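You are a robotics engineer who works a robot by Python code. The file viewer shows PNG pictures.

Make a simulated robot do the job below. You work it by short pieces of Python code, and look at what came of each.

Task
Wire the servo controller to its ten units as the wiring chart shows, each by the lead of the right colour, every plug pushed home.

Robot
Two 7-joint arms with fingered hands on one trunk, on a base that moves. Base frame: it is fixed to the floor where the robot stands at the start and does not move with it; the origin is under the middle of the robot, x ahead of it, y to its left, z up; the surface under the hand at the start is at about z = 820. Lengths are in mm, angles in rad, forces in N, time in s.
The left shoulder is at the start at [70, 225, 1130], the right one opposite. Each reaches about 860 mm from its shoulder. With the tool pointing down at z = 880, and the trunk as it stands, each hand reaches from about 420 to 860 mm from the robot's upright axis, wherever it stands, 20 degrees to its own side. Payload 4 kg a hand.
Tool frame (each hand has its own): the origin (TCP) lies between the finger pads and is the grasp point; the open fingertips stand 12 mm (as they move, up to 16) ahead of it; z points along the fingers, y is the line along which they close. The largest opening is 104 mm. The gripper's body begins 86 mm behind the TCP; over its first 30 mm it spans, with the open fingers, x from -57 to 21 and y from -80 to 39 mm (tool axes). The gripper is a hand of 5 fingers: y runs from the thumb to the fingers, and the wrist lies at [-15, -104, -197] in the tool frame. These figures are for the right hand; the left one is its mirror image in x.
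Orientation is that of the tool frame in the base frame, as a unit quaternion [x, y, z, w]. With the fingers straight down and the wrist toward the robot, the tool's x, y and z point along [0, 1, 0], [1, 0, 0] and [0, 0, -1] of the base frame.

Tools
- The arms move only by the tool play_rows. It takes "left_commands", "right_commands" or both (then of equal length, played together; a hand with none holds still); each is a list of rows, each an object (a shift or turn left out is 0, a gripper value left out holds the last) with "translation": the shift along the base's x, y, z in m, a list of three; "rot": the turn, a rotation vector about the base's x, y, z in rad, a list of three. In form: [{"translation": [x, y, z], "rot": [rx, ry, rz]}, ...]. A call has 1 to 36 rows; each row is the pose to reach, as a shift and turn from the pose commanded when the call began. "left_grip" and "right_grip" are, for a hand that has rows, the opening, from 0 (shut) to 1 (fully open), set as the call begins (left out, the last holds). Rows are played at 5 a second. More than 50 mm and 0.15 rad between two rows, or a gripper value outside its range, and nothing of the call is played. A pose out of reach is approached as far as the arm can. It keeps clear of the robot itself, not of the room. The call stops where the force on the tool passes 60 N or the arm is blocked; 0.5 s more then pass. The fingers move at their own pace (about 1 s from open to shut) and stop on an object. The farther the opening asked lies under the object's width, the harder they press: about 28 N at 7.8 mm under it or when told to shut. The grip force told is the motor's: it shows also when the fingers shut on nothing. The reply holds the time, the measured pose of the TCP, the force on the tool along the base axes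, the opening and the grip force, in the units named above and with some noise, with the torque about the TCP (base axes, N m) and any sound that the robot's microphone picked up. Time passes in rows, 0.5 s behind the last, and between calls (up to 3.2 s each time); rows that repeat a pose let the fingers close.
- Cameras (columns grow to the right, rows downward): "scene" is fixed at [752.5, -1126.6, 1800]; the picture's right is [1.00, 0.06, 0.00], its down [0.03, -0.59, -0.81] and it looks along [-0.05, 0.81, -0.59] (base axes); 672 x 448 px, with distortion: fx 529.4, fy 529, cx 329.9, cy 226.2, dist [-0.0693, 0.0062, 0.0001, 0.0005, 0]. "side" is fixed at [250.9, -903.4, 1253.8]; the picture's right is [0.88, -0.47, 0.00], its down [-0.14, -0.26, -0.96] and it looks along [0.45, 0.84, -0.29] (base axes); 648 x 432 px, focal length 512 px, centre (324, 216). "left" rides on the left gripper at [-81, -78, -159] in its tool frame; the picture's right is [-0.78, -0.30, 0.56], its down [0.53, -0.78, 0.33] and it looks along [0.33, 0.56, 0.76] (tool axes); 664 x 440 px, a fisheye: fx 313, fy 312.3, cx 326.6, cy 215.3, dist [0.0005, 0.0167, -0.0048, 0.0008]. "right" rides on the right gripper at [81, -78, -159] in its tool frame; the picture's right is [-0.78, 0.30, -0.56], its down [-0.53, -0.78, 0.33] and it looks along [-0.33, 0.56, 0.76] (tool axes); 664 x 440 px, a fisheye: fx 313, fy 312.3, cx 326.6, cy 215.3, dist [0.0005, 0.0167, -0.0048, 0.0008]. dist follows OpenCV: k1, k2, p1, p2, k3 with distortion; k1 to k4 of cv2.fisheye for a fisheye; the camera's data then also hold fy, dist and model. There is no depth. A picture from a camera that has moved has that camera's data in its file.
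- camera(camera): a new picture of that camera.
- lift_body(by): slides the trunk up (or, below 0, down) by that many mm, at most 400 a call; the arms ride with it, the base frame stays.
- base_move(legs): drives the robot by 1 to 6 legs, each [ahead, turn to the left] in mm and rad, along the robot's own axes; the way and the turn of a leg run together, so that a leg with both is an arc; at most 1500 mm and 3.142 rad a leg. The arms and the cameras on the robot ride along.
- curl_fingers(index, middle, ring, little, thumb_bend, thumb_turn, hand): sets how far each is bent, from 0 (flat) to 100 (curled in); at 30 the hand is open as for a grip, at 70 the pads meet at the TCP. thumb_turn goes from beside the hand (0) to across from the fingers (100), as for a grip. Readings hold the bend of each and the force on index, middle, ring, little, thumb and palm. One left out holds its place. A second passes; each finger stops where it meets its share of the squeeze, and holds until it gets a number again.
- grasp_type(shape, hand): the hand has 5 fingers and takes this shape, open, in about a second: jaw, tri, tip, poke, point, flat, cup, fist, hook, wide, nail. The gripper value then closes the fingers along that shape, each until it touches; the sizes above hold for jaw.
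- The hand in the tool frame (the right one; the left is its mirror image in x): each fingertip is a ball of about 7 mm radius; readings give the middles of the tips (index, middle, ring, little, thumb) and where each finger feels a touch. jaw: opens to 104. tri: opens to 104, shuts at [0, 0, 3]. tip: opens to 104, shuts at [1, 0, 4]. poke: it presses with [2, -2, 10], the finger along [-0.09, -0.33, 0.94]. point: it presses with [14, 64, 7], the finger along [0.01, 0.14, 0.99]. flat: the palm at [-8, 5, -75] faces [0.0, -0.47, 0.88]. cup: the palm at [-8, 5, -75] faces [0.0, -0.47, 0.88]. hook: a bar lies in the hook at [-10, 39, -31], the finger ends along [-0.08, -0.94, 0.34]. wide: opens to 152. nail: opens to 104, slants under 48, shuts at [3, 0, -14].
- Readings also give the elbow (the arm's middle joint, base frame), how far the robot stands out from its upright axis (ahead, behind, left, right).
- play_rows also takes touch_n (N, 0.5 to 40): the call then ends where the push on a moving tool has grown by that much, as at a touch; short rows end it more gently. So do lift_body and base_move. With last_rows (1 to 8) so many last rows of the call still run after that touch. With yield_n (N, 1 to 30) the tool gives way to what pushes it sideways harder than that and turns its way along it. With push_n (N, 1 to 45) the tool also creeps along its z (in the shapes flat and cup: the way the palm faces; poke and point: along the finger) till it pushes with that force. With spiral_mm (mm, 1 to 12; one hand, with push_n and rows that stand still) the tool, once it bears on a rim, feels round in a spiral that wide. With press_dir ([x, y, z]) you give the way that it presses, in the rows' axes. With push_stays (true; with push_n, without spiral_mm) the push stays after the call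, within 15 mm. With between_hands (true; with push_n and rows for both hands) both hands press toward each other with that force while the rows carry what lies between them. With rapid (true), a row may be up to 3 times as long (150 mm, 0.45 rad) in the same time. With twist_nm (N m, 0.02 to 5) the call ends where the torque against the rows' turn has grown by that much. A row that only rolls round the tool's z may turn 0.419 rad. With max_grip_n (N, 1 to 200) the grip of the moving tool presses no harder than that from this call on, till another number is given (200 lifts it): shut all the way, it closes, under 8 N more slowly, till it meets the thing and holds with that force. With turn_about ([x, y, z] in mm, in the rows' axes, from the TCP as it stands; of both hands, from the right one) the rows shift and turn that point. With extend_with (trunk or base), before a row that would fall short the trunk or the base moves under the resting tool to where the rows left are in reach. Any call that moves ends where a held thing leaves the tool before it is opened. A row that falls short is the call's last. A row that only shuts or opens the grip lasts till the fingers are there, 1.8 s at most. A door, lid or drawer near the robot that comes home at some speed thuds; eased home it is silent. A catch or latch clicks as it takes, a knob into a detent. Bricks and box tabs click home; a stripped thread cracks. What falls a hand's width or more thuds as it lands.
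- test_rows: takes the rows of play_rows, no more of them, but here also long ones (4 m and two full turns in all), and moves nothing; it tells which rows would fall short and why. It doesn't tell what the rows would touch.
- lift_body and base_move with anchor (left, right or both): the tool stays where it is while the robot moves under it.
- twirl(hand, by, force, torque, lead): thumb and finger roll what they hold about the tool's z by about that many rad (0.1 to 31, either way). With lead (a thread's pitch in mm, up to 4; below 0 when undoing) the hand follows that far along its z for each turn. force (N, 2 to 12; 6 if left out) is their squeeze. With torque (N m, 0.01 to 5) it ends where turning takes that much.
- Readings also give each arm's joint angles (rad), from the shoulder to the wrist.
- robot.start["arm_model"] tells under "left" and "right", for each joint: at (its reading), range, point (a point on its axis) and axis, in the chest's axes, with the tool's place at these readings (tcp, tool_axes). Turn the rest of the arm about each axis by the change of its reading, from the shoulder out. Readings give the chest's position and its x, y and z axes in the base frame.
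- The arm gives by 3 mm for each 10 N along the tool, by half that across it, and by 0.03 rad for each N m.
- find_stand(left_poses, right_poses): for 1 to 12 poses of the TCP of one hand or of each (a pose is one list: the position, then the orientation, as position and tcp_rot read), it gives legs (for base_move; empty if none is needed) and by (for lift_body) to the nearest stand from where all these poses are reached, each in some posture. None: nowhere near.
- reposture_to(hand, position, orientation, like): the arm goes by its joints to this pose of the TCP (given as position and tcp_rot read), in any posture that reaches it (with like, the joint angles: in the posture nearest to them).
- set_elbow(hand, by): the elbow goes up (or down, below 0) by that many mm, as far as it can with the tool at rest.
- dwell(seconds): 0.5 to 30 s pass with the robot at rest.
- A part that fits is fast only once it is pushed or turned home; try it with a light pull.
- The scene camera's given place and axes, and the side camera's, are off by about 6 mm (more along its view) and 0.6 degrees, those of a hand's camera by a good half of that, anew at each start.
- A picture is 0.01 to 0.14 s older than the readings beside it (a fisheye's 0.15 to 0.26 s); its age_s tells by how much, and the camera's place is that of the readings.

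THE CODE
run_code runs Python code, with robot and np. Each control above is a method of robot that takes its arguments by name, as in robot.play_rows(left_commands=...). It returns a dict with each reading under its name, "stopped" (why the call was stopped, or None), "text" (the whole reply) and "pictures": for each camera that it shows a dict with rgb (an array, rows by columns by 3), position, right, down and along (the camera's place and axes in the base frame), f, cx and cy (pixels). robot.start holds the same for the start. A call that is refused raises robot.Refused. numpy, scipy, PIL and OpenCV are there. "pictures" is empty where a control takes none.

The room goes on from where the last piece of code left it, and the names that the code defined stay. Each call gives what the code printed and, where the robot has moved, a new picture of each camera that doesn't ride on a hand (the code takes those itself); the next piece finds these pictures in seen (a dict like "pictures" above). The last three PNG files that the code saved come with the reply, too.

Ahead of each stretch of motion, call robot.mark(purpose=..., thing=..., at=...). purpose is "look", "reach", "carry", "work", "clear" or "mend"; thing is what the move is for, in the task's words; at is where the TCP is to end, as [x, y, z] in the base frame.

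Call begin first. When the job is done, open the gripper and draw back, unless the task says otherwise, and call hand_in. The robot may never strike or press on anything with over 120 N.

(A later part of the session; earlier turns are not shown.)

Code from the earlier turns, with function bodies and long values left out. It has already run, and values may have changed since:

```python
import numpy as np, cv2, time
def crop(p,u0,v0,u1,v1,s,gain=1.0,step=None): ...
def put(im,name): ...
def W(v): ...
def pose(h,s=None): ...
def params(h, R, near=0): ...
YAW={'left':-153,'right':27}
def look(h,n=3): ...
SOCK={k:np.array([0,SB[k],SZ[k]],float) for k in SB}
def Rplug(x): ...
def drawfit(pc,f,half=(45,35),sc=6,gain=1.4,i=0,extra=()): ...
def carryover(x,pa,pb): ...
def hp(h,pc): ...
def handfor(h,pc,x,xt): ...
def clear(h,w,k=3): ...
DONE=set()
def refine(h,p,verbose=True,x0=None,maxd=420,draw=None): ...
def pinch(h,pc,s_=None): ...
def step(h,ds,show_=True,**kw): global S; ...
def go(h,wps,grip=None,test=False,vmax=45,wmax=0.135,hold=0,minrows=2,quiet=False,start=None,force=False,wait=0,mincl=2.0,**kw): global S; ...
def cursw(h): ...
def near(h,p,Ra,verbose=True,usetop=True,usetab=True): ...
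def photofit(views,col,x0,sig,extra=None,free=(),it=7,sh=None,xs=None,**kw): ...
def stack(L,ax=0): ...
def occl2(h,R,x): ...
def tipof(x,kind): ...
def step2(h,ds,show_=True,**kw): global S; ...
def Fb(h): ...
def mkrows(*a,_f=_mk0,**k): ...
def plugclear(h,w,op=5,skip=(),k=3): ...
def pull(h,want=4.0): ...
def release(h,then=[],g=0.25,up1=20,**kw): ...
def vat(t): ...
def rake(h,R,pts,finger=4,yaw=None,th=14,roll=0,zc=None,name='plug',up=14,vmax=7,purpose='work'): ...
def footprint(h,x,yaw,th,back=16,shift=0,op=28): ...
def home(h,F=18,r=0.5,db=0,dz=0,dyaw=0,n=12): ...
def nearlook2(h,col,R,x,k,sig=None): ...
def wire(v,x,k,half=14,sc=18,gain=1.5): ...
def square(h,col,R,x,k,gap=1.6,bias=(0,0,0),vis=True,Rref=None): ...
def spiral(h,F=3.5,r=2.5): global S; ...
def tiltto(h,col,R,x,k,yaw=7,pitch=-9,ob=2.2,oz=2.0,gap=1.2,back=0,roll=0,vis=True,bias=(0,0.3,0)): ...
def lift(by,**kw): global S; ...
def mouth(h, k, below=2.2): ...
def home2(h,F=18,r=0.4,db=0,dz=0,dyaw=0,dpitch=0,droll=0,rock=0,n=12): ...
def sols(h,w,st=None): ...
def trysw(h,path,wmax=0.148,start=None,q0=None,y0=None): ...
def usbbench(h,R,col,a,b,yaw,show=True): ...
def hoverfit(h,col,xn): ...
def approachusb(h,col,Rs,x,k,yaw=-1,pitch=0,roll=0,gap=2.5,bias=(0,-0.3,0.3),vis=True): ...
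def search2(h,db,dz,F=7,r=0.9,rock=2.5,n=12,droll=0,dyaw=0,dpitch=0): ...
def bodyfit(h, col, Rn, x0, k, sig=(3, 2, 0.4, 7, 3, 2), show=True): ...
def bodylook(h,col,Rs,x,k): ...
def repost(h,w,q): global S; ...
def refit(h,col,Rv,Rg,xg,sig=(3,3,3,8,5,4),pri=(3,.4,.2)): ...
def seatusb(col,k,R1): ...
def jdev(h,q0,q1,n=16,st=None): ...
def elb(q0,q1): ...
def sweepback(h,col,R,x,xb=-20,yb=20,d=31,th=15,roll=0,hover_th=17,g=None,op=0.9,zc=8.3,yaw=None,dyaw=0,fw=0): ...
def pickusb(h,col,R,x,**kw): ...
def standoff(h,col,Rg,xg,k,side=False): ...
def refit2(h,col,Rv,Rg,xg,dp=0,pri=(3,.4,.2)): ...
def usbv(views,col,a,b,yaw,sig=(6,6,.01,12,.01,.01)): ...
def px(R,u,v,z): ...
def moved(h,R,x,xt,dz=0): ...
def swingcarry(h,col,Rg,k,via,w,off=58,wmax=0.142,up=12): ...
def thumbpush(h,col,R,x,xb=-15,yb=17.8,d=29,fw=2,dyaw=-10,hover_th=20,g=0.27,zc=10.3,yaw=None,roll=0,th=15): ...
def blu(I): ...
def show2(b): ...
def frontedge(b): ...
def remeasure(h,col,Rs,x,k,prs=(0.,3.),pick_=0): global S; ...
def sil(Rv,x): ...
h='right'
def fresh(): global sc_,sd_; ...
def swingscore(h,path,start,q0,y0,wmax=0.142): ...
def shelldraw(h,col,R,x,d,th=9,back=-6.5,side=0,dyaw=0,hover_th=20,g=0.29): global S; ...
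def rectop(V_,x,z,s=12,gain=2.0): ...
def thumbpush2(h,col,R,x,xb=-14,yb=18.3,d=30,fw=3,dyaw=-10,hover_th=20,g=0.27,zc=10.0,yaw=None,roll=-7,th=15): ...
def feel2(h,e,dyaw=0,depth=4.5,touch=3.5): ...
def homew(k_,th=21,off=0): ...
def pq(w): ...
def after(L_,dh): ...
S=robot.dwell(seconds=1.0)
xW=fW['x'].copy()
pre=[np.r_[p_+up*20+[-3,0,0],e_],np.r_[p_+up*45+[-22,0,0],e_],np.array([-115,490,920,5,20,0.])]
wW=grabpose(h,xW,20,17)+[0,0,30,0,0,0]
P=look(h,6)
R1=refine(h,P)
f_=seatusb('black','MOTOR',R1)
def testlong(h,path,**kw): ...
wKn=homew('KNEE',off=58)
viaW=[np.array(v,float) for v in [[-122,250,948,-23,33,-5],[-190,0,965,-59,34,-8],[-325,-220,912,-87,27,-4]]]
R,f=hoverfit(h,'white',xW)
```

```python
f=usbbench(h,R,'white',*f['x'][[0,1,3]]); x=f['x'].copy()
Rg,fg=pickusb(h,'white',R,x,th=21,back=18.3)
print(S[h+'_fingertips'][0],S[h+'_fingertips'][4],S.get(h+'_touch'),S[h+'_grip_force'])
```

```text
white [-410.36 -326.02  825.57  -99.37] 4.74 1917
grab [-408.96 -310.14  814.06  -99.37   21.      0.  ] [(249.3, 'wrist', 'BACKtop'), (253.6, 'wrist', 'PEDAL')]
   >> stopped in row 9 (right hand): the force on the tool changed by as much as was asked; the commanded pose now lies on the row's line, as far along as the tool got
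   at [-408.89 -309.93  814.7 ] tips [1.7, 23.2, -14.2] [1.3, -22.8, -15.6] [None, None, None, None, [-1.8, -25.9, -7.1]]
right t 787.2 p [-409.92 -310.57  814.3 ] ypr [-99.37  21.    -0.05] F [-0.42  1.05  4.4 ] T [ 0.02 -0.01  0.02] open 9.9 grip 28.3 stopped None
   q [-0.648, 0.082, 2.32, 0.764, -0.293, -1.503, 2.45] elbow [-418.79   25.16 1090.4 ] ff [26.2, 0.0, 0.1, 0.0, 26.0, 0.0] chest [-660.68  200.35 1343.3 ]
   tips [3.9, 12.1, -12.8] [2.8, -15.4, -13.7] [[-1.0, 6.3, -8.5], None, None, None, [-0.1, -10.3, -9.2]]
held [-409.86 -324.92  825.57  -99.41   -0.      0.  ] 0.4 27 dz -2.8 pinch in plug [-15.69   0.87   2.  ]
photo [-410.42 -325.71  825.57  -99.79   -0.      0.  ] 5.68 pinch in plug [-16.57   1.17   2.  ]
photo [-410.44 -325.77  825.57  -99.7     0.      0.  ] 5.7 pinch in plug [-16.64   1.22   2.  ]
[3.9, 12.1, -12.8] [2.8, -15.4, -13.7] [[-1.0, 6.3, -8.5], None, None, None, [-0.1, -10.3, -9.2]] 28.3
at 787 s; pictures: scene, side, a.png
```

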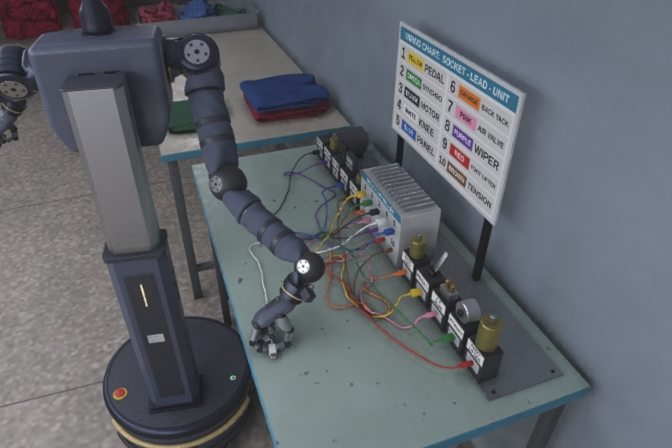

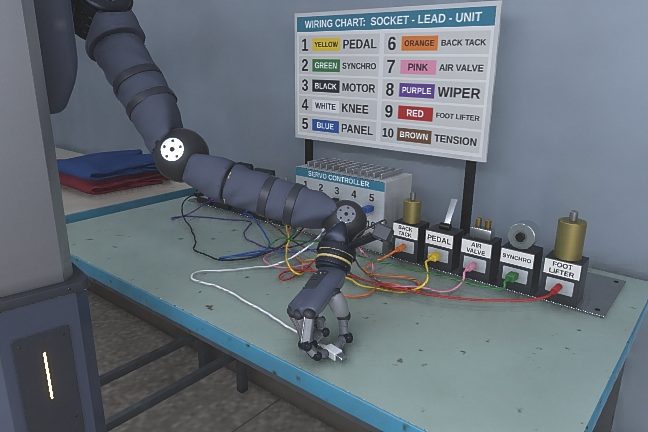

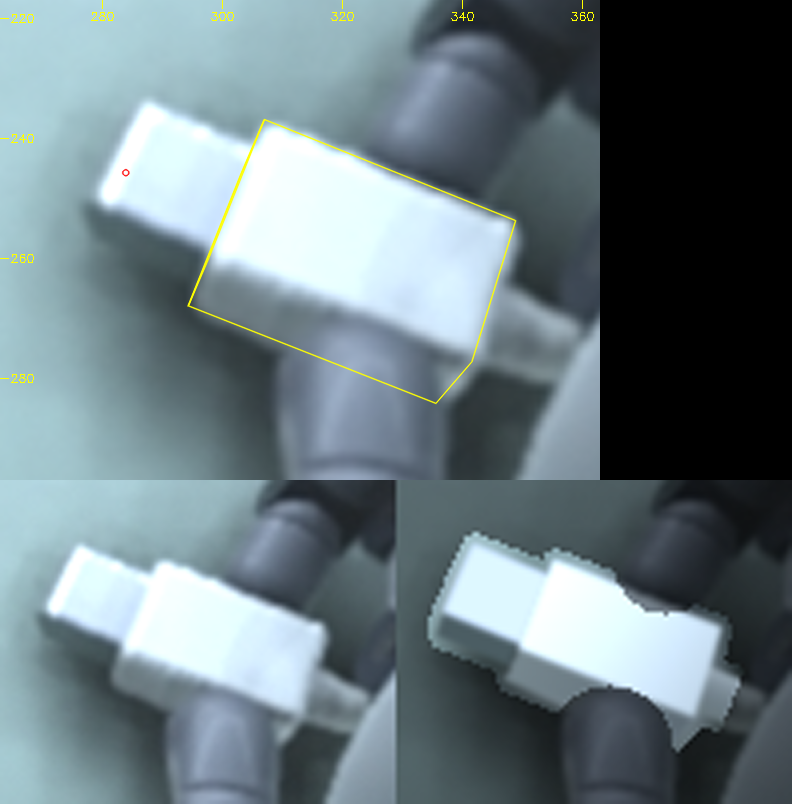

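```python
k='KNEE'; sk=SOCK[k]
w=handfor(h,Rg,fg['x'],[sk[0]-58,sk[1],sk[2],0,0,0]); print(w,YAW[h],clear(h,w+[57,0,0,0,0,0],3),plugclear(h,w+[57,0,0,0,0,0],10))
st=hp(h,Rg); up_=[np.r_[st[0]+[0,0,14],params(h,st[1],YAW[h])]]
via=[np.array(v,float) for v in [[-345,-245,905,-89,25,-3],[-200,0,965,-59,31,-8],[-130,240,940,-22,29,-5],[-105,335,878,-3,23,0]]]
trysw(h,up_+via+[w,w+[60,0,0,0,0,0]],wmax=0.135)
robot.mark(purpose='carry',thing='white plug to the KNEE unit',at=W(w[:3]+[58,0,0]).tolist())
go(h,up_+via+[w],start=st,wmax=0.135,vmax=36,hold=2); print(cursw(h)[0])
Rs,fs=standoff(h,'white',Rg,fg['x'],k)
```

```text
[-78.33 352.45 845.74   0.34  21.02  -0.09] -99.36953323591624 [(11.4, 'thIP', 'KNEE'), (11.8, 'tipT', 'KNEE'), (12.2, 'thIP', 'WIPER')] [(29.7, 'tIP', 'WIPER'), (34.3, 'iPIP', 'PANEL'), (34.8, 'tMCP', 'WIPER')]
23 [0.51 0.16 0.24 0.43 1.69 0.   0.58] err 14 end [ 0.27  0.03  1.01  1.45 -0.95 -1.58  2.08] clr (8.6, 'thIP', 'KNEE') dq 0.22 every row is in reach
right t 793.0 p [-78.67 353.92 845.4 ] ypr [ 0.4  21.1  -0.37] F [-0.64 -0.49 -0.2 ] T [0.01 0.01 0.  ] open 8.8 grip 28.0 stopped None
   q [1.272, -0.03, 2.34, 1.614, -2.229, -0.485, 2.143] elbow [-376.87  544.11 1235.2 ] ff [24.7, 0.1, 0.0, 0.0, 24.4, 0.1] chest [-661.57  200.3  1344.1 ]
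-110
refine n 261 ['KNEE', 'MOTOR', 'PANEL', 'TENSION', 'WIPER'] [ 3.23  0.62 -2.56] [0.   0.08 0.1 ] sd [0.16 0.23 0.17] med 0.12 bias [-0.12 -0.08]
rigid [-60.15 354.34 855.07  -0.07   0.1   -0.22] 
photo [-60.11 355.09 854.92   0.82   1.01   2.07] sd [0.05 0.12 0.21 0.32 0.5  0.49] 3.23 pinch in plug [-16.56   0.77   2.41] was [-16.57   1.17   2.  ]
sock [ -5.39 352.94 857.31] tips [3.9, 12.1, -12.8] [2.8, -15.4, -13.7] [[-0.3, 7.3, -8.5], None, None, None, [0.1, -10.5, -8.8]]
at 793 s; pictures: scene, side, a.png, b.png
```

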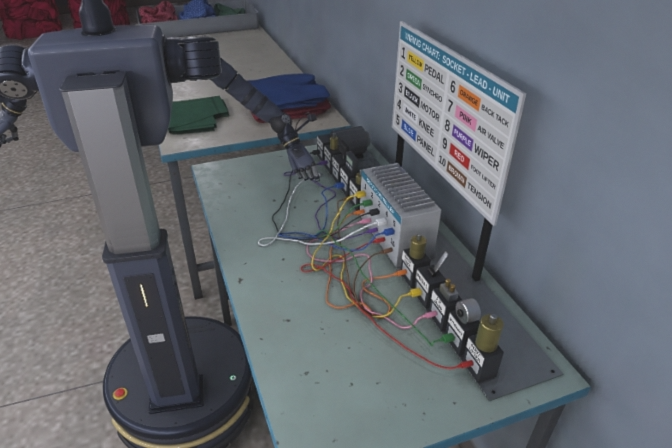

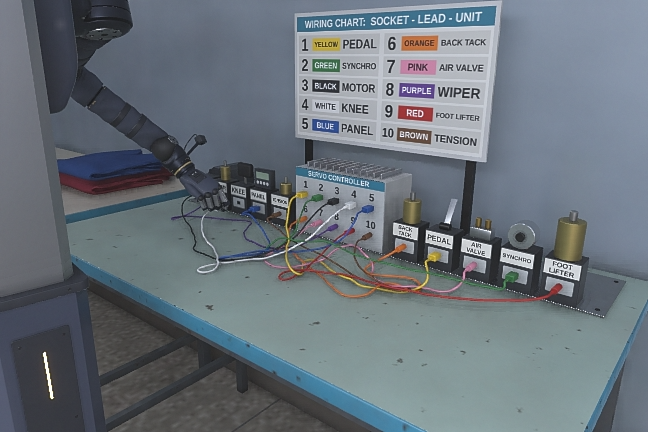

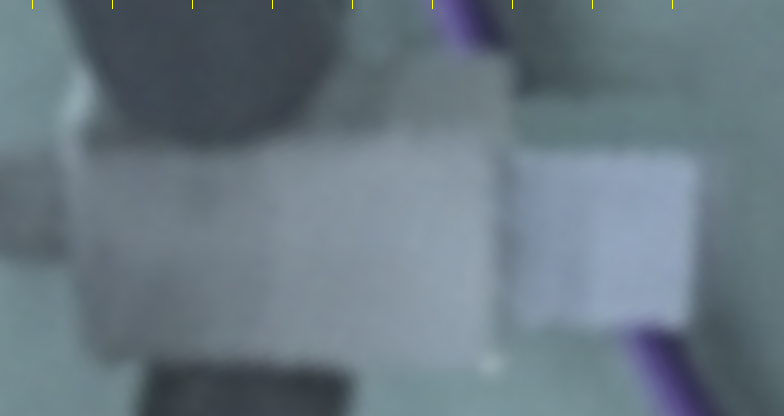

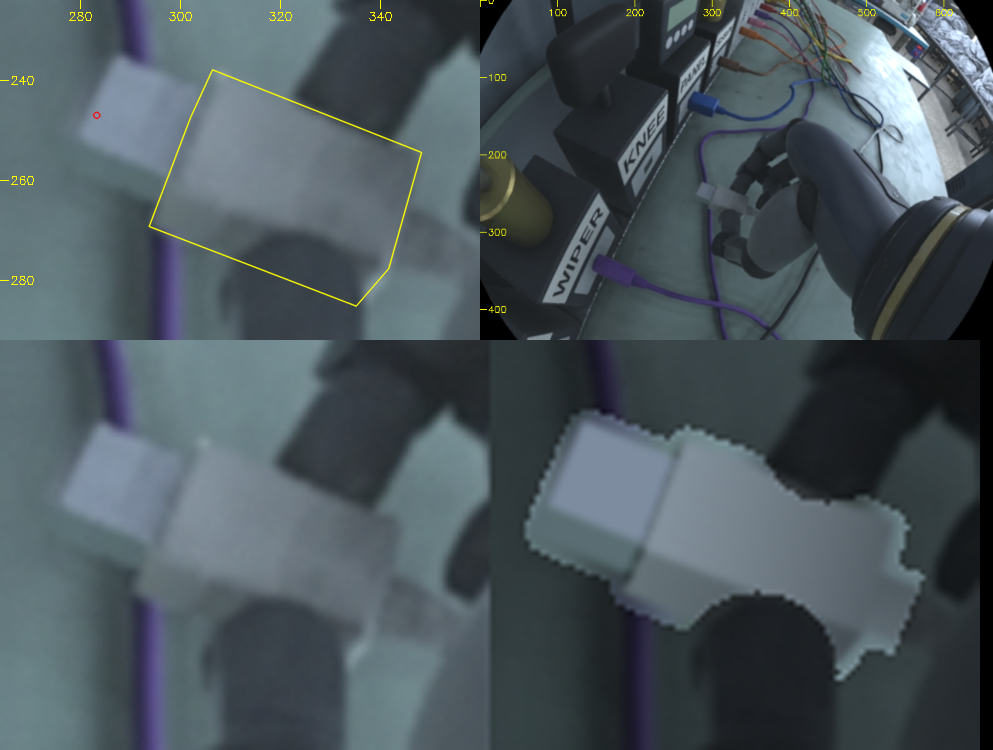

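```python
fs=refit2(h,'white',Rs,Rg,fg['x'],dp=0.4)
OFFP=Rplug(fs['x']).T@(pinch(h,Rs,Rs['S'])-fs['x'][:3])
trysw(h,[w+[62,0,0,0,0,0]])
Rn,fn,en=approachusb(h,'white',Rs,fs['x'],k,yaw=-1.2,pitch=0.3,gap=3.2,bias=(0,-0.3,0.0))
print(en,S[h+'_fingertips'][0],S[h+'_fingertips'][4])
```

```text
photo [-60.08 354.92 854.84   0.27   0.5   -0.22] 3.33 pinch in plug [-16.62   0.69   2.37]
2 [1.72 0.45 0.26 0.99 0.59 1.45 0.88] err 0 end [ 1.23  0.11  2.28  1.44 -2.27 -0.56  2.12] clr (6.7, 'thIP', 'KNEE') dq 0.08 every row is in reach
to [-35.63 352.22 845.95  -1.2   20.92  -0.09] home clearance [(9.5, 'thIP', 'KNEE'), (10.4, 'tipT', 'KNEE')] [(29.9, 'tIP', 'WIPER'), (34.4, 'iPIP', 'PANEL')]
{'KNEEl': -0.4, 'KNEEr': -0.3, 'PANELr': -0.2, 'TENSIONl': -0.6, 'WIPERl': 0.8, 'WIPERr': -0.0}
right t 794.7 p [-39.72 351.74 846.5 ] ypr [-1.17 20.68  0.12] F [ 0.24 -0.21  0.1 ] T [-0.02 -0.01  0.01] open 8.7 grip 28.7 stopped None
   q [1.248, 0.063, 2.292, 1.508, -2.227, -0.553, 2.115] elbow [-348.51  536.2  1227.5 ] ff [25.4, 0.1, 0.0, 0.0, 25.3, 0.0] chest [-661.43  200.13 1344.1 ]
near [ 2.85  0.22 -2.84] [ 0.03  0.09 -0.04] sd [0.16 0.16 0.3 ] {'KNEEf': -0.08, 'KNEEl': 0.11, 'KNEEr': 0.03, 'PANELf': 0.02, 'PANELr': -0.08, 'TENSIONf': 0.23, 'TENSIONl': -0.06, 'WIPERf': -0.07, 'WIPERr': -0.08} table 10 0.27
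rigid [-21.57 352.54 856.68  -1.21   0.1    0.31] [-4.18 -0.66 -0.61] 
fit   [-22.2  353.77 856.74   2.83   0.95  -0.01] 4.29 2204 tip-socket [-4.82  1.42 -0.37]
[-4.82  1.42 -0.37] [2.6, 11.7, -12.0] [2.3, -14.7, -12.8]
at 795 s; pictures: scene, side, b.png
```

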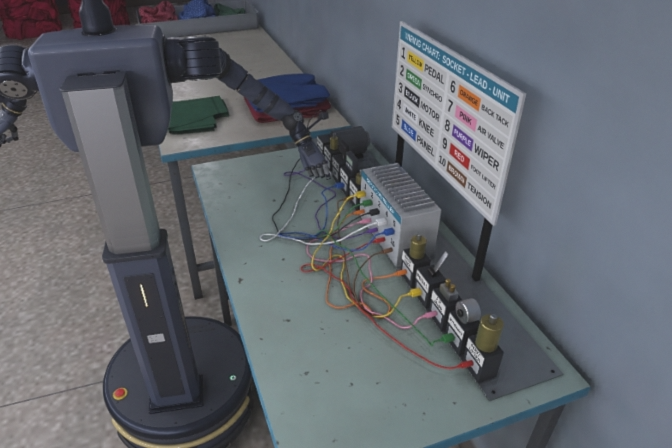

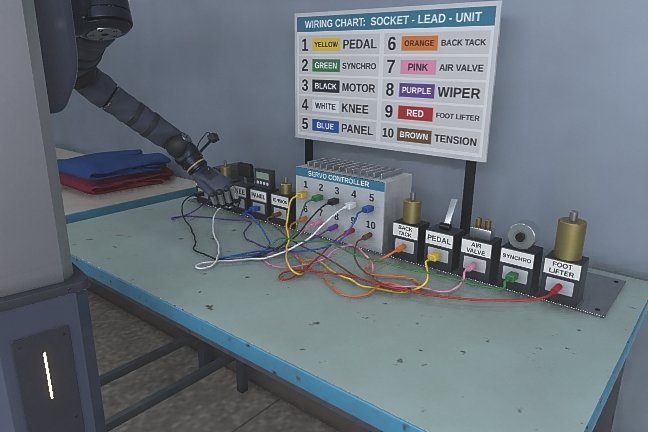

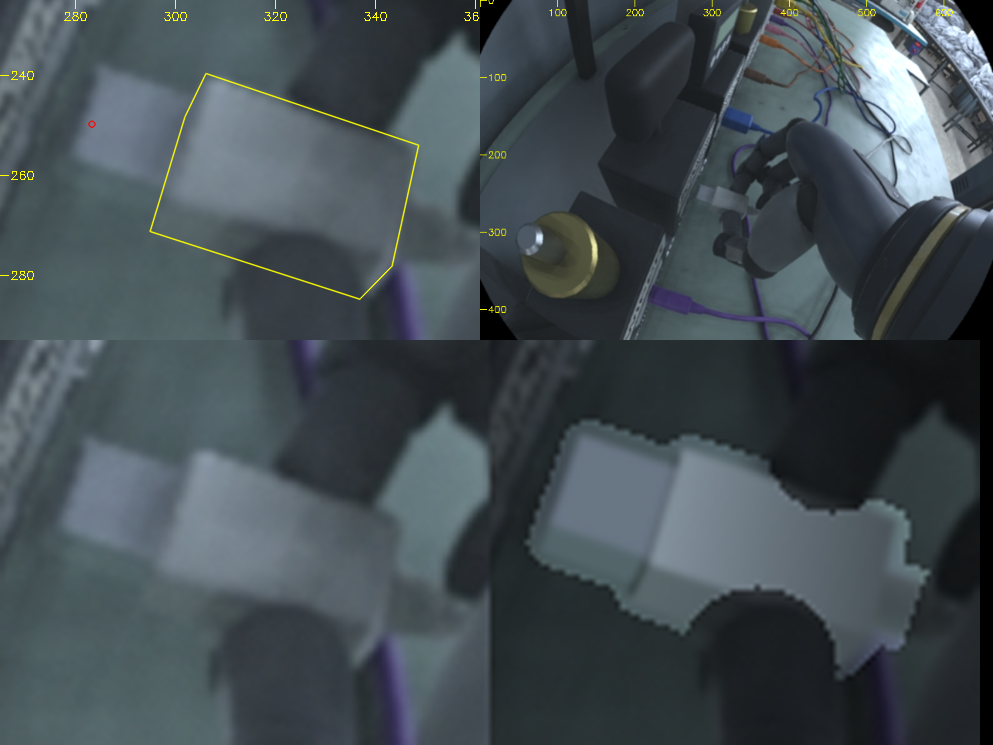

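```python
P=look(h,8); Rn=near(h,P,Rs); Rn['S']=P['S']; x0=carryover(fs['x'],Rs,Rn); pp=pinch(h,Rn)
for xs in (x0,fn['x'],fn['x']+[0,1,0,3,3,0],fn['x']+[0,1,0,3,-3,0]):
    y=np.array(xs,float)
    for _ in range(3):
        ff=photofit([(Rn,occl2(h,Rn,y))],'white',x0,(3,3,3,8,4,1),xs=y,xmin=-32,it=7,extra=lambda y:(Rplug(y).T@(pp-y[:3])-OFFP)/[3,.6,.4]); y=ff['x']
    print(y,round(ff['rms'],2),'tip',tipof(y,'usb')-SOCK[k],'pinch',Rplug(y).T@(pp-y[:3]))
put(stack([np.hstack([crop(Rs,268,222,362,296,7,2.2,10),crop(Rn,268,222,362,296,7,2.4,10)]),ff['V'][0].pic(5,2.2)]),'a.png')
```

```text
near [ 2.86  0.27 -2.83] [ 0.03  0.09 -0.04] sd [0.16 0.15 0.3 ] {'KNEEf': -0.08, 'KNEEl': 0.08, 'KNEEr': 0.04, 'PANELf': 0.02, 'PANELr': -0.08, 'TENSIONf': 0.22, 'TENSIONl': -0.08, 'WIPERf': -0.07, 'WIPERr': -0.07} table 10 0.31
[-22.57 354.15 856.69   5.78   4.7    0.78] 3.65 tip [-5.28  2.41  0.36] pinch [-15.99   0.98   2.52]
[-22.55 354.14 856.7    5.75   4.7    0.76] 3.64 tip [-5.27  2.4   0.37] pinch [-16.     0.98   2.52]
[-22.54 354.25 856.86   5.92   4.98   0.96] 3.65 tip [-5.26  2.54  0.59] pinch [-16.02   0.93   2.44]
[-22.53 354.24 856.88   5.96   5.1    0.89] 3.63 tip [-5.26  2.54  0.64] pinch [-16.03   0.95   2.45]
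at 795 s; pictures: a.png
```

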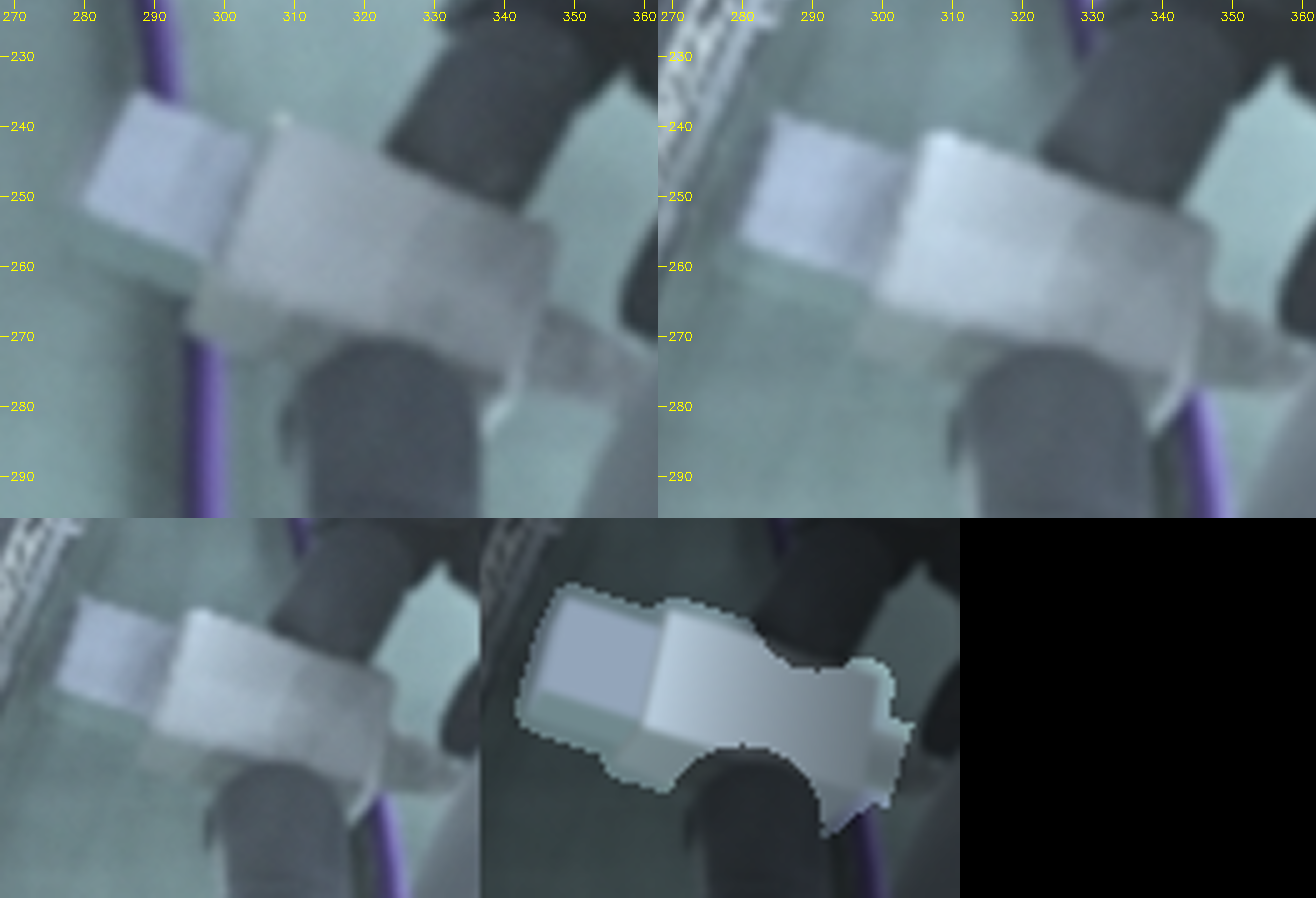

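```python
robot.mark(purpose='work',thing='push the white plug into the KNEE socket',at=W(pose(h)[0]+[16,0,0]).tolist())
d_=np.array([2.0,0.6,1.4,-6.5,-3.0,0]); step2(h,[d_*.35,d_*.7,d_,d_,d_])
xq=ff['x'].copy(); Rprev=Rn
def nearfit(Rprev,xq):
    P=look(h,6); Rn=near(h,P,Rs); Rn['S']=P['S']; x0=carryover(xq,Rprev,Rn); pp=pinch(h,Rn); y=x0.copy(); print('rigid',x0,tipof(x0,'usb')-SOCK[k])
    for _ in range(3):
        ff=photofit([(Rn,occl2(h,Rn,y))],'white',x0,(3,3,3,8,4,1),xs=y,xmin=-32,it=7,extra=lambda y:(Rplug(y).T@(pp-y[:3])-OFFP)/[3,.6,.4]); y=ff['x']
    print(y,round(ff['rms'],2),'tip',tipof(y,'usb')-SOCK[k],'pinch',Rplug(y).T@(pp-y[:3]))
    put(stack([np.hstack([crop(Rprev,268,222,362,296,7,2.4,10),crop(Rn,268,222,362,296,7,2.4,10)]),ff['V'][0].pic(5,2.2)]),'a.png'); return Rn,ff
Rn2,ff2=nearfit(Rprev,xq)
```

```text
right t 795.8 p [-38.9  351.39 848.3 ] ypr [-7.75 17.65 -0.04] F [ 0.07 -0.35 -0.4 ] T [ 0.01 -0.02  0.02] open 8.7 grip 27.9 stopped None
   q [1.25, 0.112, 2.269, 1.433, -2.238, -0.71, 2.159] elbow [-328.03  531.21 1230.8 ] ff [25.4, 0.0, 0.0, 0.1, 25.4, 0.0] chest [-661.2   200.14 1344.1 ]
   tips [2.6, 11.7, -12.0] [2.3, -14.7, -12.8] [[0.0, 7.2, -8.7], None, None, None, [0.5, -10.3, -10.4]]
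near [ 1.24 -0.07 -3.42] [ 0.05 -0.    0.01] sd [0.22 0.16 0.3 ] {'KNEEf': 0.05, 'KNEEl': 0.16, 'KNEEr': 0.01, 'PANELf': 0.06, 'PANELr': 0.08, 'TENSIONf': 0.02, 'TENSIONl': -0.14, 'WIPERf': -1.54, 'WIPERr': -0.09} table 9 0.18
rigid [-22.03 353.42 857.18  -0.62   1.98   1.16] [-4.65  0.35  0.29]
[-21.64 353.69 857.47   0.07   2.73   1.83] 2.85 tip [-4.26  0.77  0.73] pinch [-16.38   0.9    2.41]
at 796 s; pictures: scene, side, a.png
```

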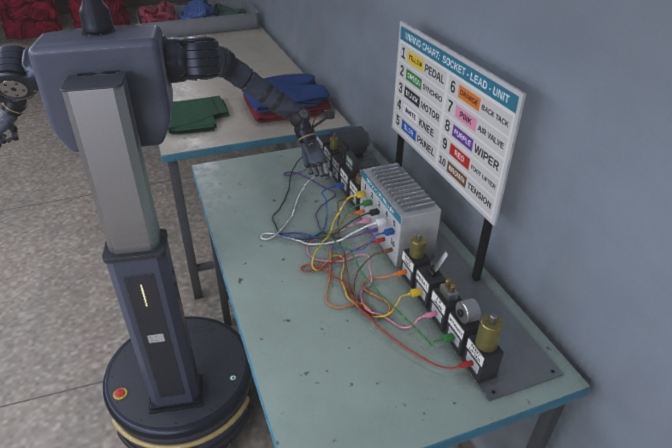

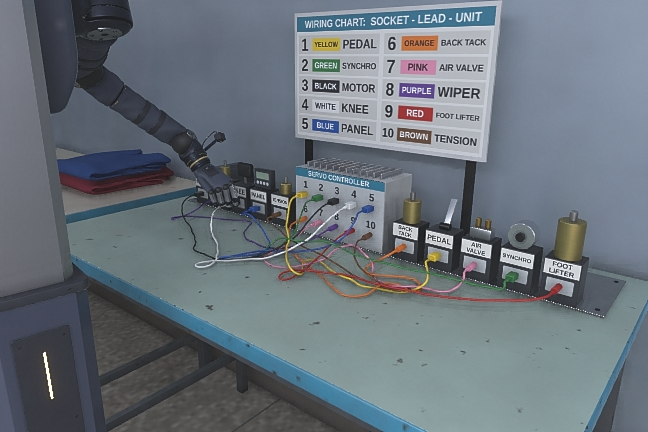

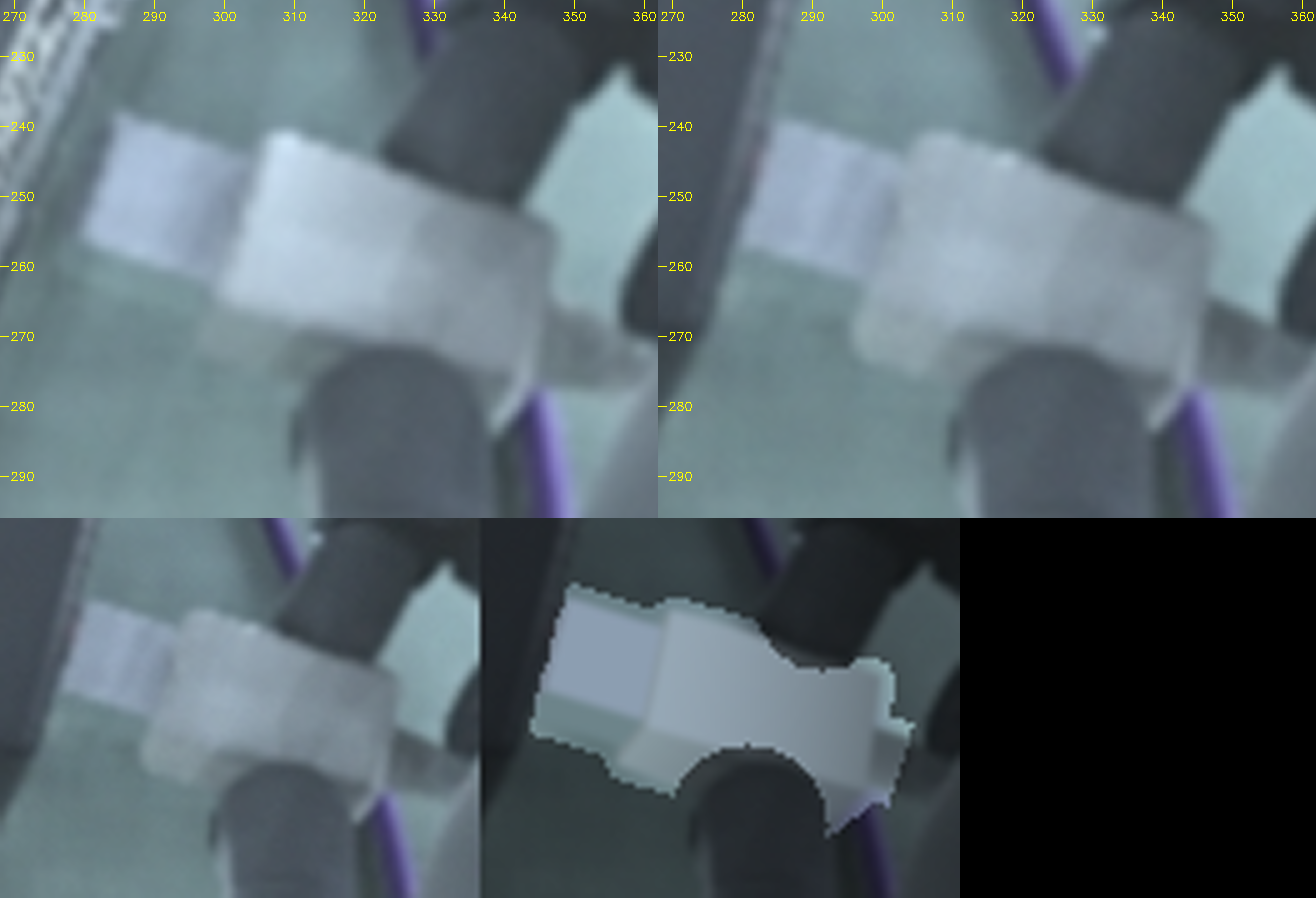

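```python
p_,R_=hp(h,Rn2); print(clear(h,np.r_[p_+[15.5,0,0],params(h,R_,0)],3),clear(h,np.r_[p_+[17.5,0,0],params(h,R_,0)],3))
OFFP=Rplug(ff2['x']).T@(pinch(h,Rn2,Rn2['S'])-ff2['x'][:3])
feel2(h,np.array([-4.3,0.6,0.5]),dyaw=0)
Rn3,f3,e3=bodylook(h,'white',Rn2,ff2['x'],k); mouth(h,k)
```

```text
[(5.5, 'thIP', 'KNEE'), (6.4, 'thIP', 'WIPER'), (8.4, 'tipT', 'KNEE')] [(3.7, 'thIP', 'KNEE'), (4.7, 'thIP', 'WIPER'), (6.4, 'tipT', 'KNEE')]
right t 798.0 p [-32.73 351.6  847.  ] ypr [-7.62 17.66  0.06] F [-0.78  0.98 -0.5 ] T [-0.04 -0.03  0.02] open 8.8 grip 28.1 stopped stopped in row 8 (right hand): the force on the tool changed by as much as was asked; the commanded pose now lies on the row's line, as far along as the tool got
   q [1.239, 0.124, 2.262, 1.412, -2.236, -0.719, 2.157] elbow [-325.11  526.06 1224.8 ] ff [24.9, 0.1, 0.0, 0.1, 25.2, 0.0] chest [-661.61  200.21 1344.1 ]
   tips [4.4, 11.4, -12.3] [2.3, -14.7, -12.8] [[-0.6, 6.9, -7.7], None, None, None, [-0.3, -10.2, -10.8]]
   >> stopped in row 8 (right hand): the force on the tool changed by as much as was asked; the commanded pose now lies on the row's line, as far along as the tool got
rigid tip-socket [ 1.05 -0.3  -0.16]
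body [-16.86 352.53 856.91   0.14   6.24   6.27] sd [0.11 0.18 0.3  0.49 0.73 0.69] 2.72 tip-socket [ 0.46 -0.38  0.9 ] pinch in plug [-14.85   1.3    3.2 ]
   F [-0.78  0.98 -0.5 ] mouth moment [-32. -30.  -8.] (+b: socket wants nose down; +z: wants nose left)
at 798 s; pictures: scene, side, b.png
```

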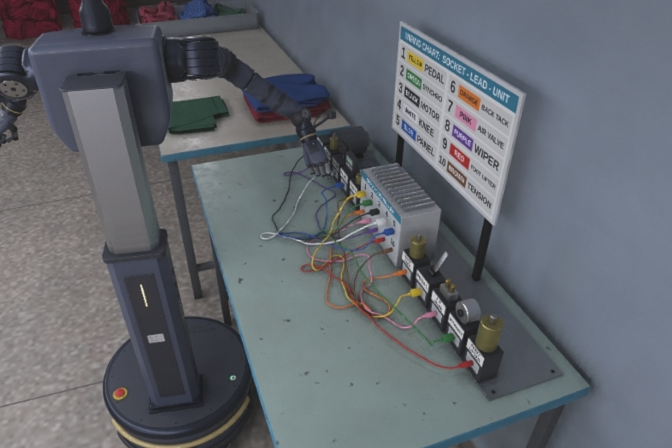

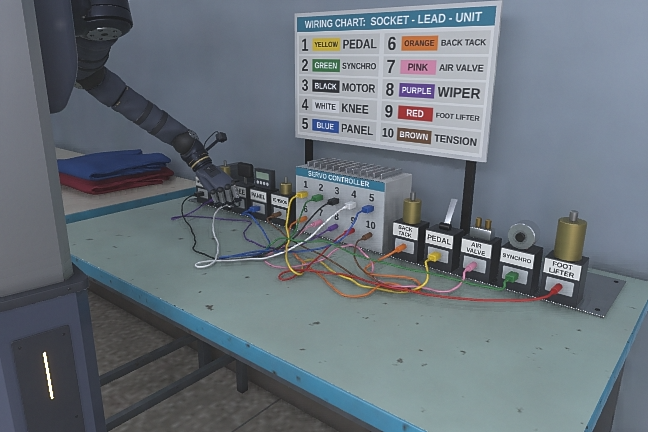

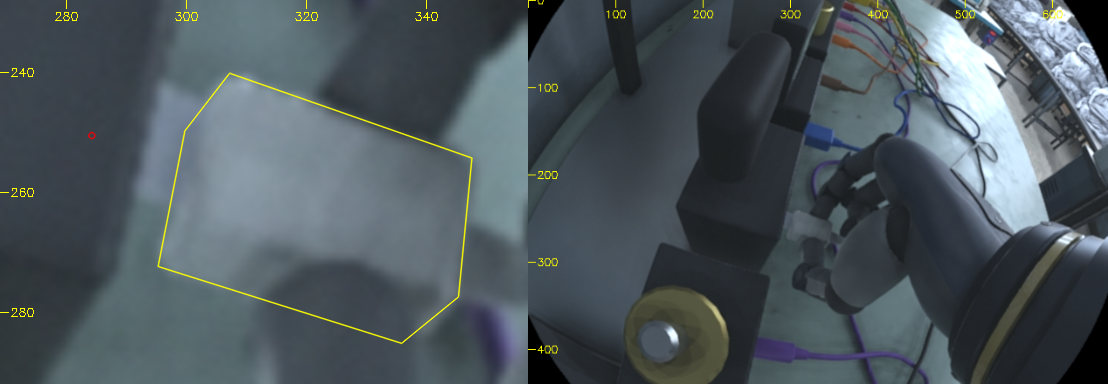

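```python
search2(h,0.4,-0.4,F=6,r=0.7,rock=2,n=11)
Rn3,f3,e3=bodylook(h,'white',Rn2,ff2['x'],k); mouth(h,k)
```

```text
right t 800.6 p [-29.29 351.77 846.4 ] ypr [-7.86 17.53  0.11] F [-5.26  1.69 -0.4 ] T [-0.04 -0.02  0.07] open 9.2 grip 27.7 stopped None
   q [1.229, 0.131, 2.25, 1.396, -2.22, -0.735, 2.152] elbow [-327.47  526.63 1220.2 ] ff [25.6, 0.0, 0.0, 0.0, 26.2, 0.0] chest [-662.36  200.74 1343.6 ]
   tips [2.5, 10.8, -13.5] [2.3, -14.7, -12.8] [[0.0, 7.1, -8.2], None, None, None, [0.6, -10.6, -10.9]]
rigid tip-socket [ 3.86 -0.33 -0.41]
body [-14.02 352.6  856.77  -1.53   4.95   6.49] sd [0.12 0.19 0.31 0.57 0.87 0.74] 2.83 tip-socket [ 3.32 -0.66  0.49] pinch in plug [-16.     1.3    3.12]
   F [-5.26  1.69 -0.4 ] mouth moment [-20.  33.  18.] (+b: socket wants nose down; +z: wants nose left)
at 801 s; pictures: scene, side, b.png
```

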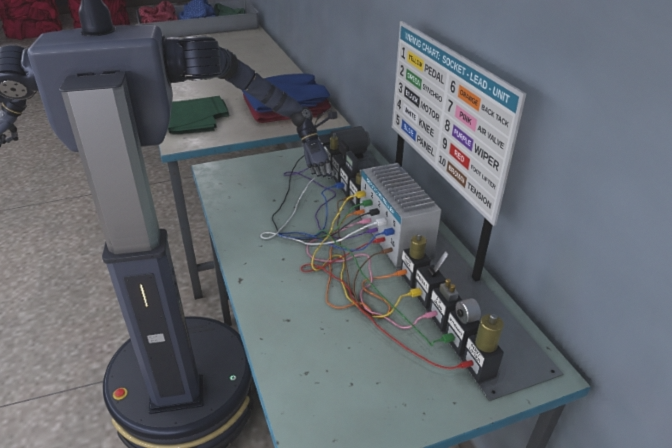

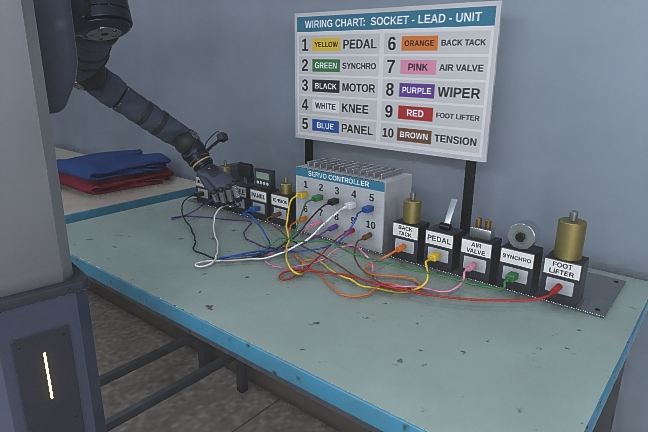

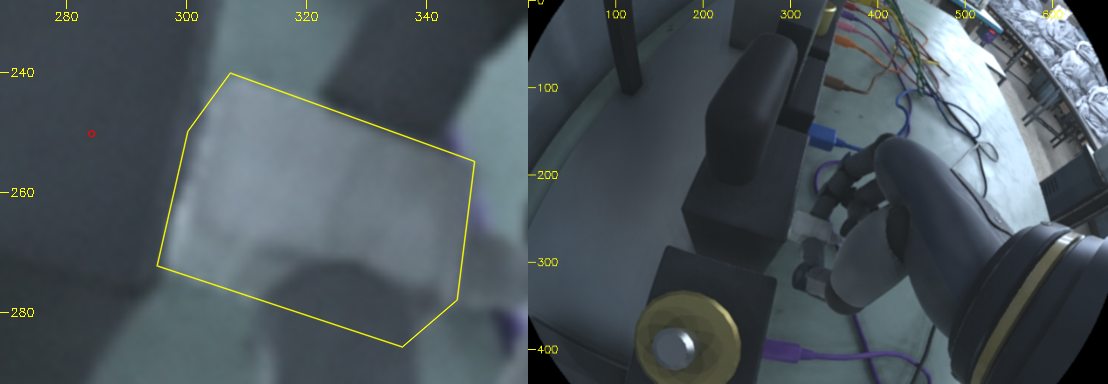

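```python
ok=home2(h,F=18,r=0.3,db=0.5,dz=0.4,dyaw=1.0,droll=-1,rock=1.5,n=13); print('snap',ok)
Rn4,f4,e4=bodylook(h,'white',Rn2,ff2['x'],k); mouth(h,k)
```

```text
right t 803.5 p [-21.42 351.36 846.1 ] ypr [-6.97 17.64 -0.98] F [-16.96  -2.58  -2.7 ] T [-0.   -0.22  0.03] open 9.7 grip 28.5 stopped None
   q [1.199, 0.14, 2.22, 1.349, -2.224, -0.768, 2.152] elbow [-323.28  519.09 1213.9 ] ff [27.1, 0.0, 0.0, 0.0, 24.1, 0.0] chest [-663.43  201.3  1344.4 ]
   tips [2.5, 10.8, -13.5] [0.7, -13.8, -14.7] [[1.1, 6.6, -10.4], None, None, None, [0.9, -9.7, -14.4]]
   >> heard: snap
snap True
rigid tip-socket [12.7   0.22 -0.76]
body [ -6.15 351.39 856.28  -3.66  -0.13   3.1 ] sd [0.22 0.42 0.33 1.25 1.37 1.24] 2.93 tip-socket [11.22 -2.32 -1.05] pinch in plug [-16.44   1.47   2.63]
   F [-15.23  -1.65  -3.09] mouth moment [-17. -87.  25.] (+b: socket wants nose down; +z: wants nose left)
at 803 s; pictures: scene, side, b.png
```

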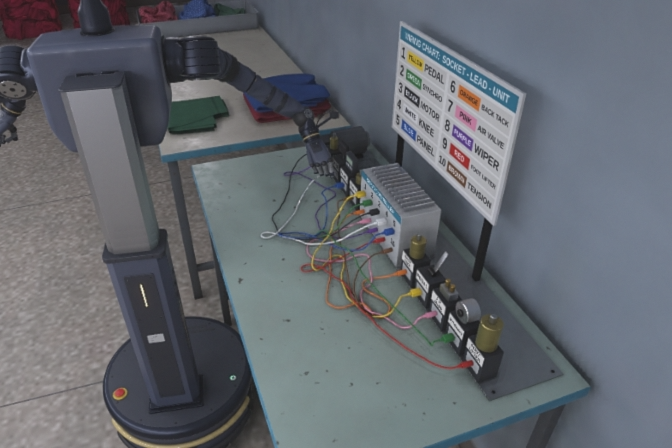

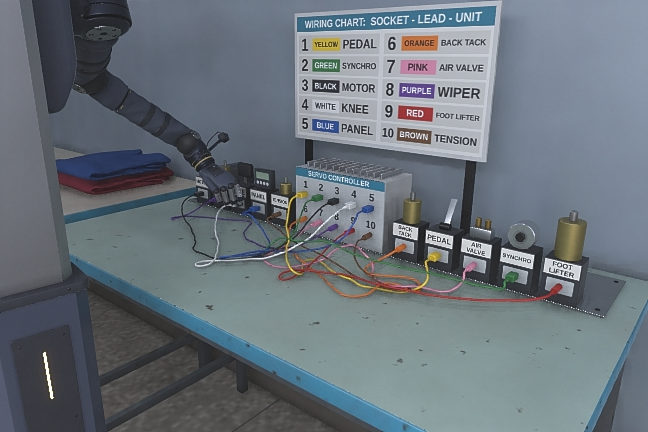

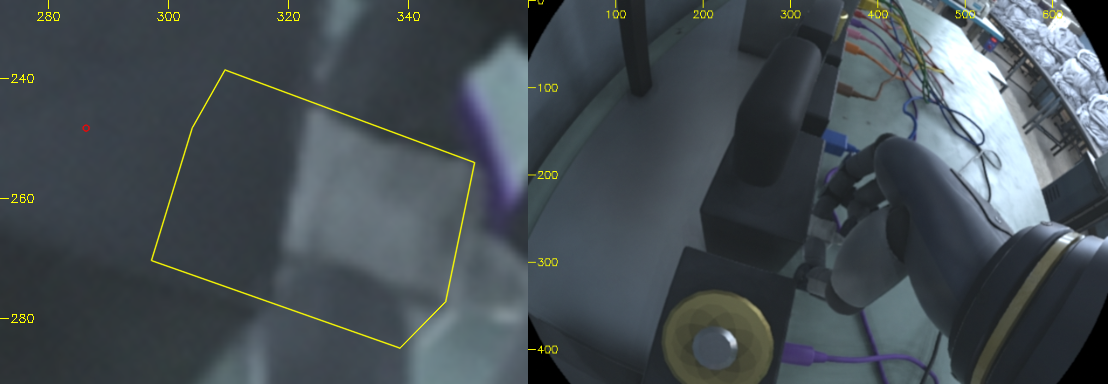

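```python
pull(h,4.6)
Rn5,f5,e5=bodylook(h,'white',Rn2,ff2['x'],k)
p_,R_=pose(h); e_=params(h,R_,YAW[h]); up=-R_[:,2]; up[0]=0; up/=np.linalg.norm(up)
pre=[np.r_[p_+up*20+[-3,0,0],e_],np.r_[p_+up*45+[-22,0,0],e_]]
for end in ([-115,335,925,5,22,0],[-150,330,950,10,24,0],[-170,340,960,15,28,0]):
    trysw(h,pre+[np.array(end,float)],wmax=0.135)
```

```text
right t 805.5 p [-23.47 353.43 845.9 ] ypr [-6.47 17.9  -0.86] F [ 2.76 -0.41  0.2 ] T [0.05 0.01 0.12] open 9.3 grip 27.7 stopped None
   q [1.203, 0.119, 2.22, 1.375, -2.21, -0.752, 2.143] elbow [-325.97  524.03 1216.  ] ff [25.3, 0.0, 0.1, 0.0, 24.5, 0.0] chest [-659.37  202.41 1343.2 ]
   tips [3.2, 11.4, -13.8] [4.5, -14.4, -15.0] [[1.4, 7.4, -11.2], None, None, None, [2.7, -10.3, -12.9]]
pull: force -15.2 -> 2.0 moved [-2.06  2.07 -0.2 ]
rigid tip-socket [10.08  1.48 -1.08]
body [ -7.84 353.82 855.99  -3.99   0.23   5.31] sd [0.13 0.25 0.33 0.78 1.1  0.78] 3.08 tip-socket [ 9.52  0.05 -1.27] pinch in plug [-15.24   0.02   3.62]
5 [1.45 0.29 0.16 0.5  0.65 1.27 0.89] err 0 end [ 1.52 -0.11  2.41  2.01 -2.04 -0.26  1.79] clr (10.5, 'thIP', 'WIPER') dq 0.22 every row is in reach
6 [1.3  0.25 0.   0.32 0.65 1.27 0.89] err 0 end [ 1.67 -0.1   2.57  2.19 -1.99  0.    1.69] clr (10.4, 'thIP', 'WIPER') dq 0.23 every row is in reach
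7 [1.26 0.18 0.   0.24 0.65 1.27 0.89] err 72 end [ 1.7  -0.18  2.57  2.28 -2.08  0.16  1.85] clr (10.3, 'thIP', 'WIPER') dq 0.24 every row is in reach
at 805 s; pictures: scene, side, b.png
```

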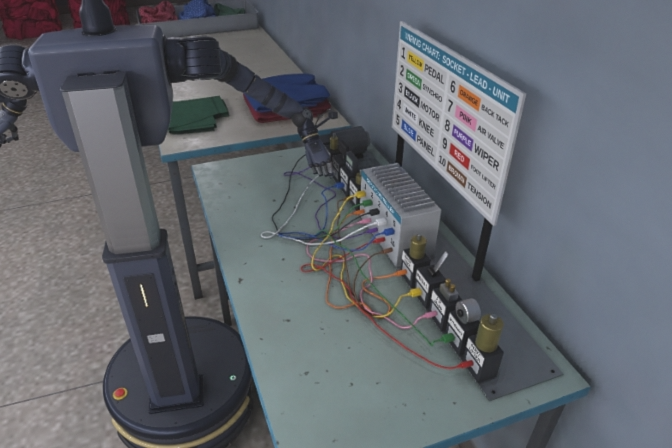

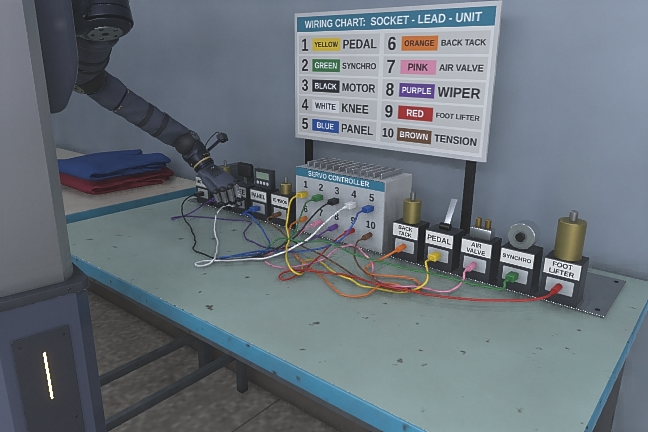

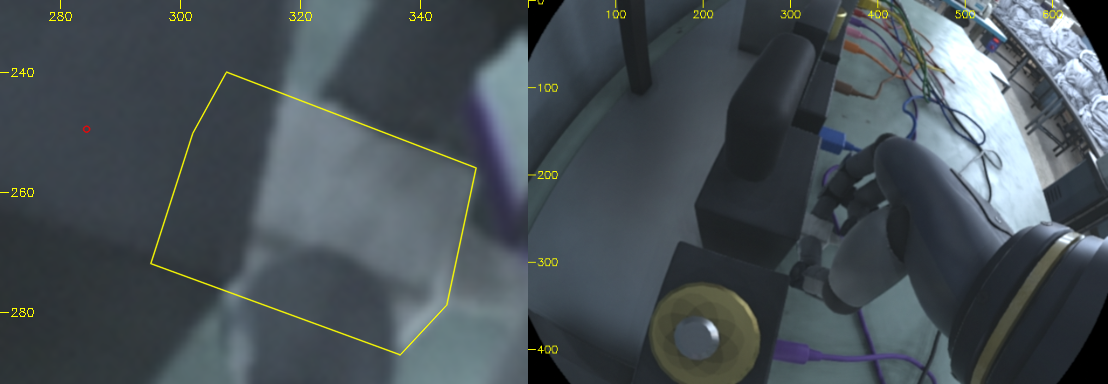

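```python
step(h,[[-0.7,0,0],[-1.3,0,0],[-1.3,0,0],[-1.3,0,0],[-1.3,0,0]],touch_n=3.0); print(Fb(h))
Rn6,f6,e6=bodylook(h,'white',Rn2,ff2['x'],k)
put(np.hstack([crop(v,285,225,375,300,5,2.4,10) for v in (Rn4,Rn5,Rn6)]),'a.png')
```

```text
right t 806.6 p [-24.27 352.57 845.5 ] ypr [-6.36 17.9  -0.88] F [ 3.64 -0.89 -1.4 ] T [-0.09  0.04  0.12] open 9.2 grip 28.5 stopped None
   q [1.204, 0.117, 2.22, 1.379, -2.21, -0.75, 2.142] elbow [-329.15  524.73 1212.6 ] ff [25.0, 0.0, 0.0, 0.0, 24.8, 0.0] chest [-658.98  202.57 1343.1 ]
   tips [3.2, 11.4, -13.8] [4.5, -14.4, -15.0] [[1.3, 6.1, -11.1], None, None, None, [3.8, -10.1, -14.2]]
[ 3.52 -0.47 -1.66]
rigid tip-socket [ 9.47  1.89 -1.06]
body [ -8.11 354.56 855.99  -3.63   0.03   2.88] sd [0.15 0.22 0.33 0.75 1.2  0.93] 3.15 tip-socket [ 9.26  0.86 -1.31] pinch in plug [-15.57  -0.41   3.66]
at 807 s; pictures: scene, side, b.png, a.png
```

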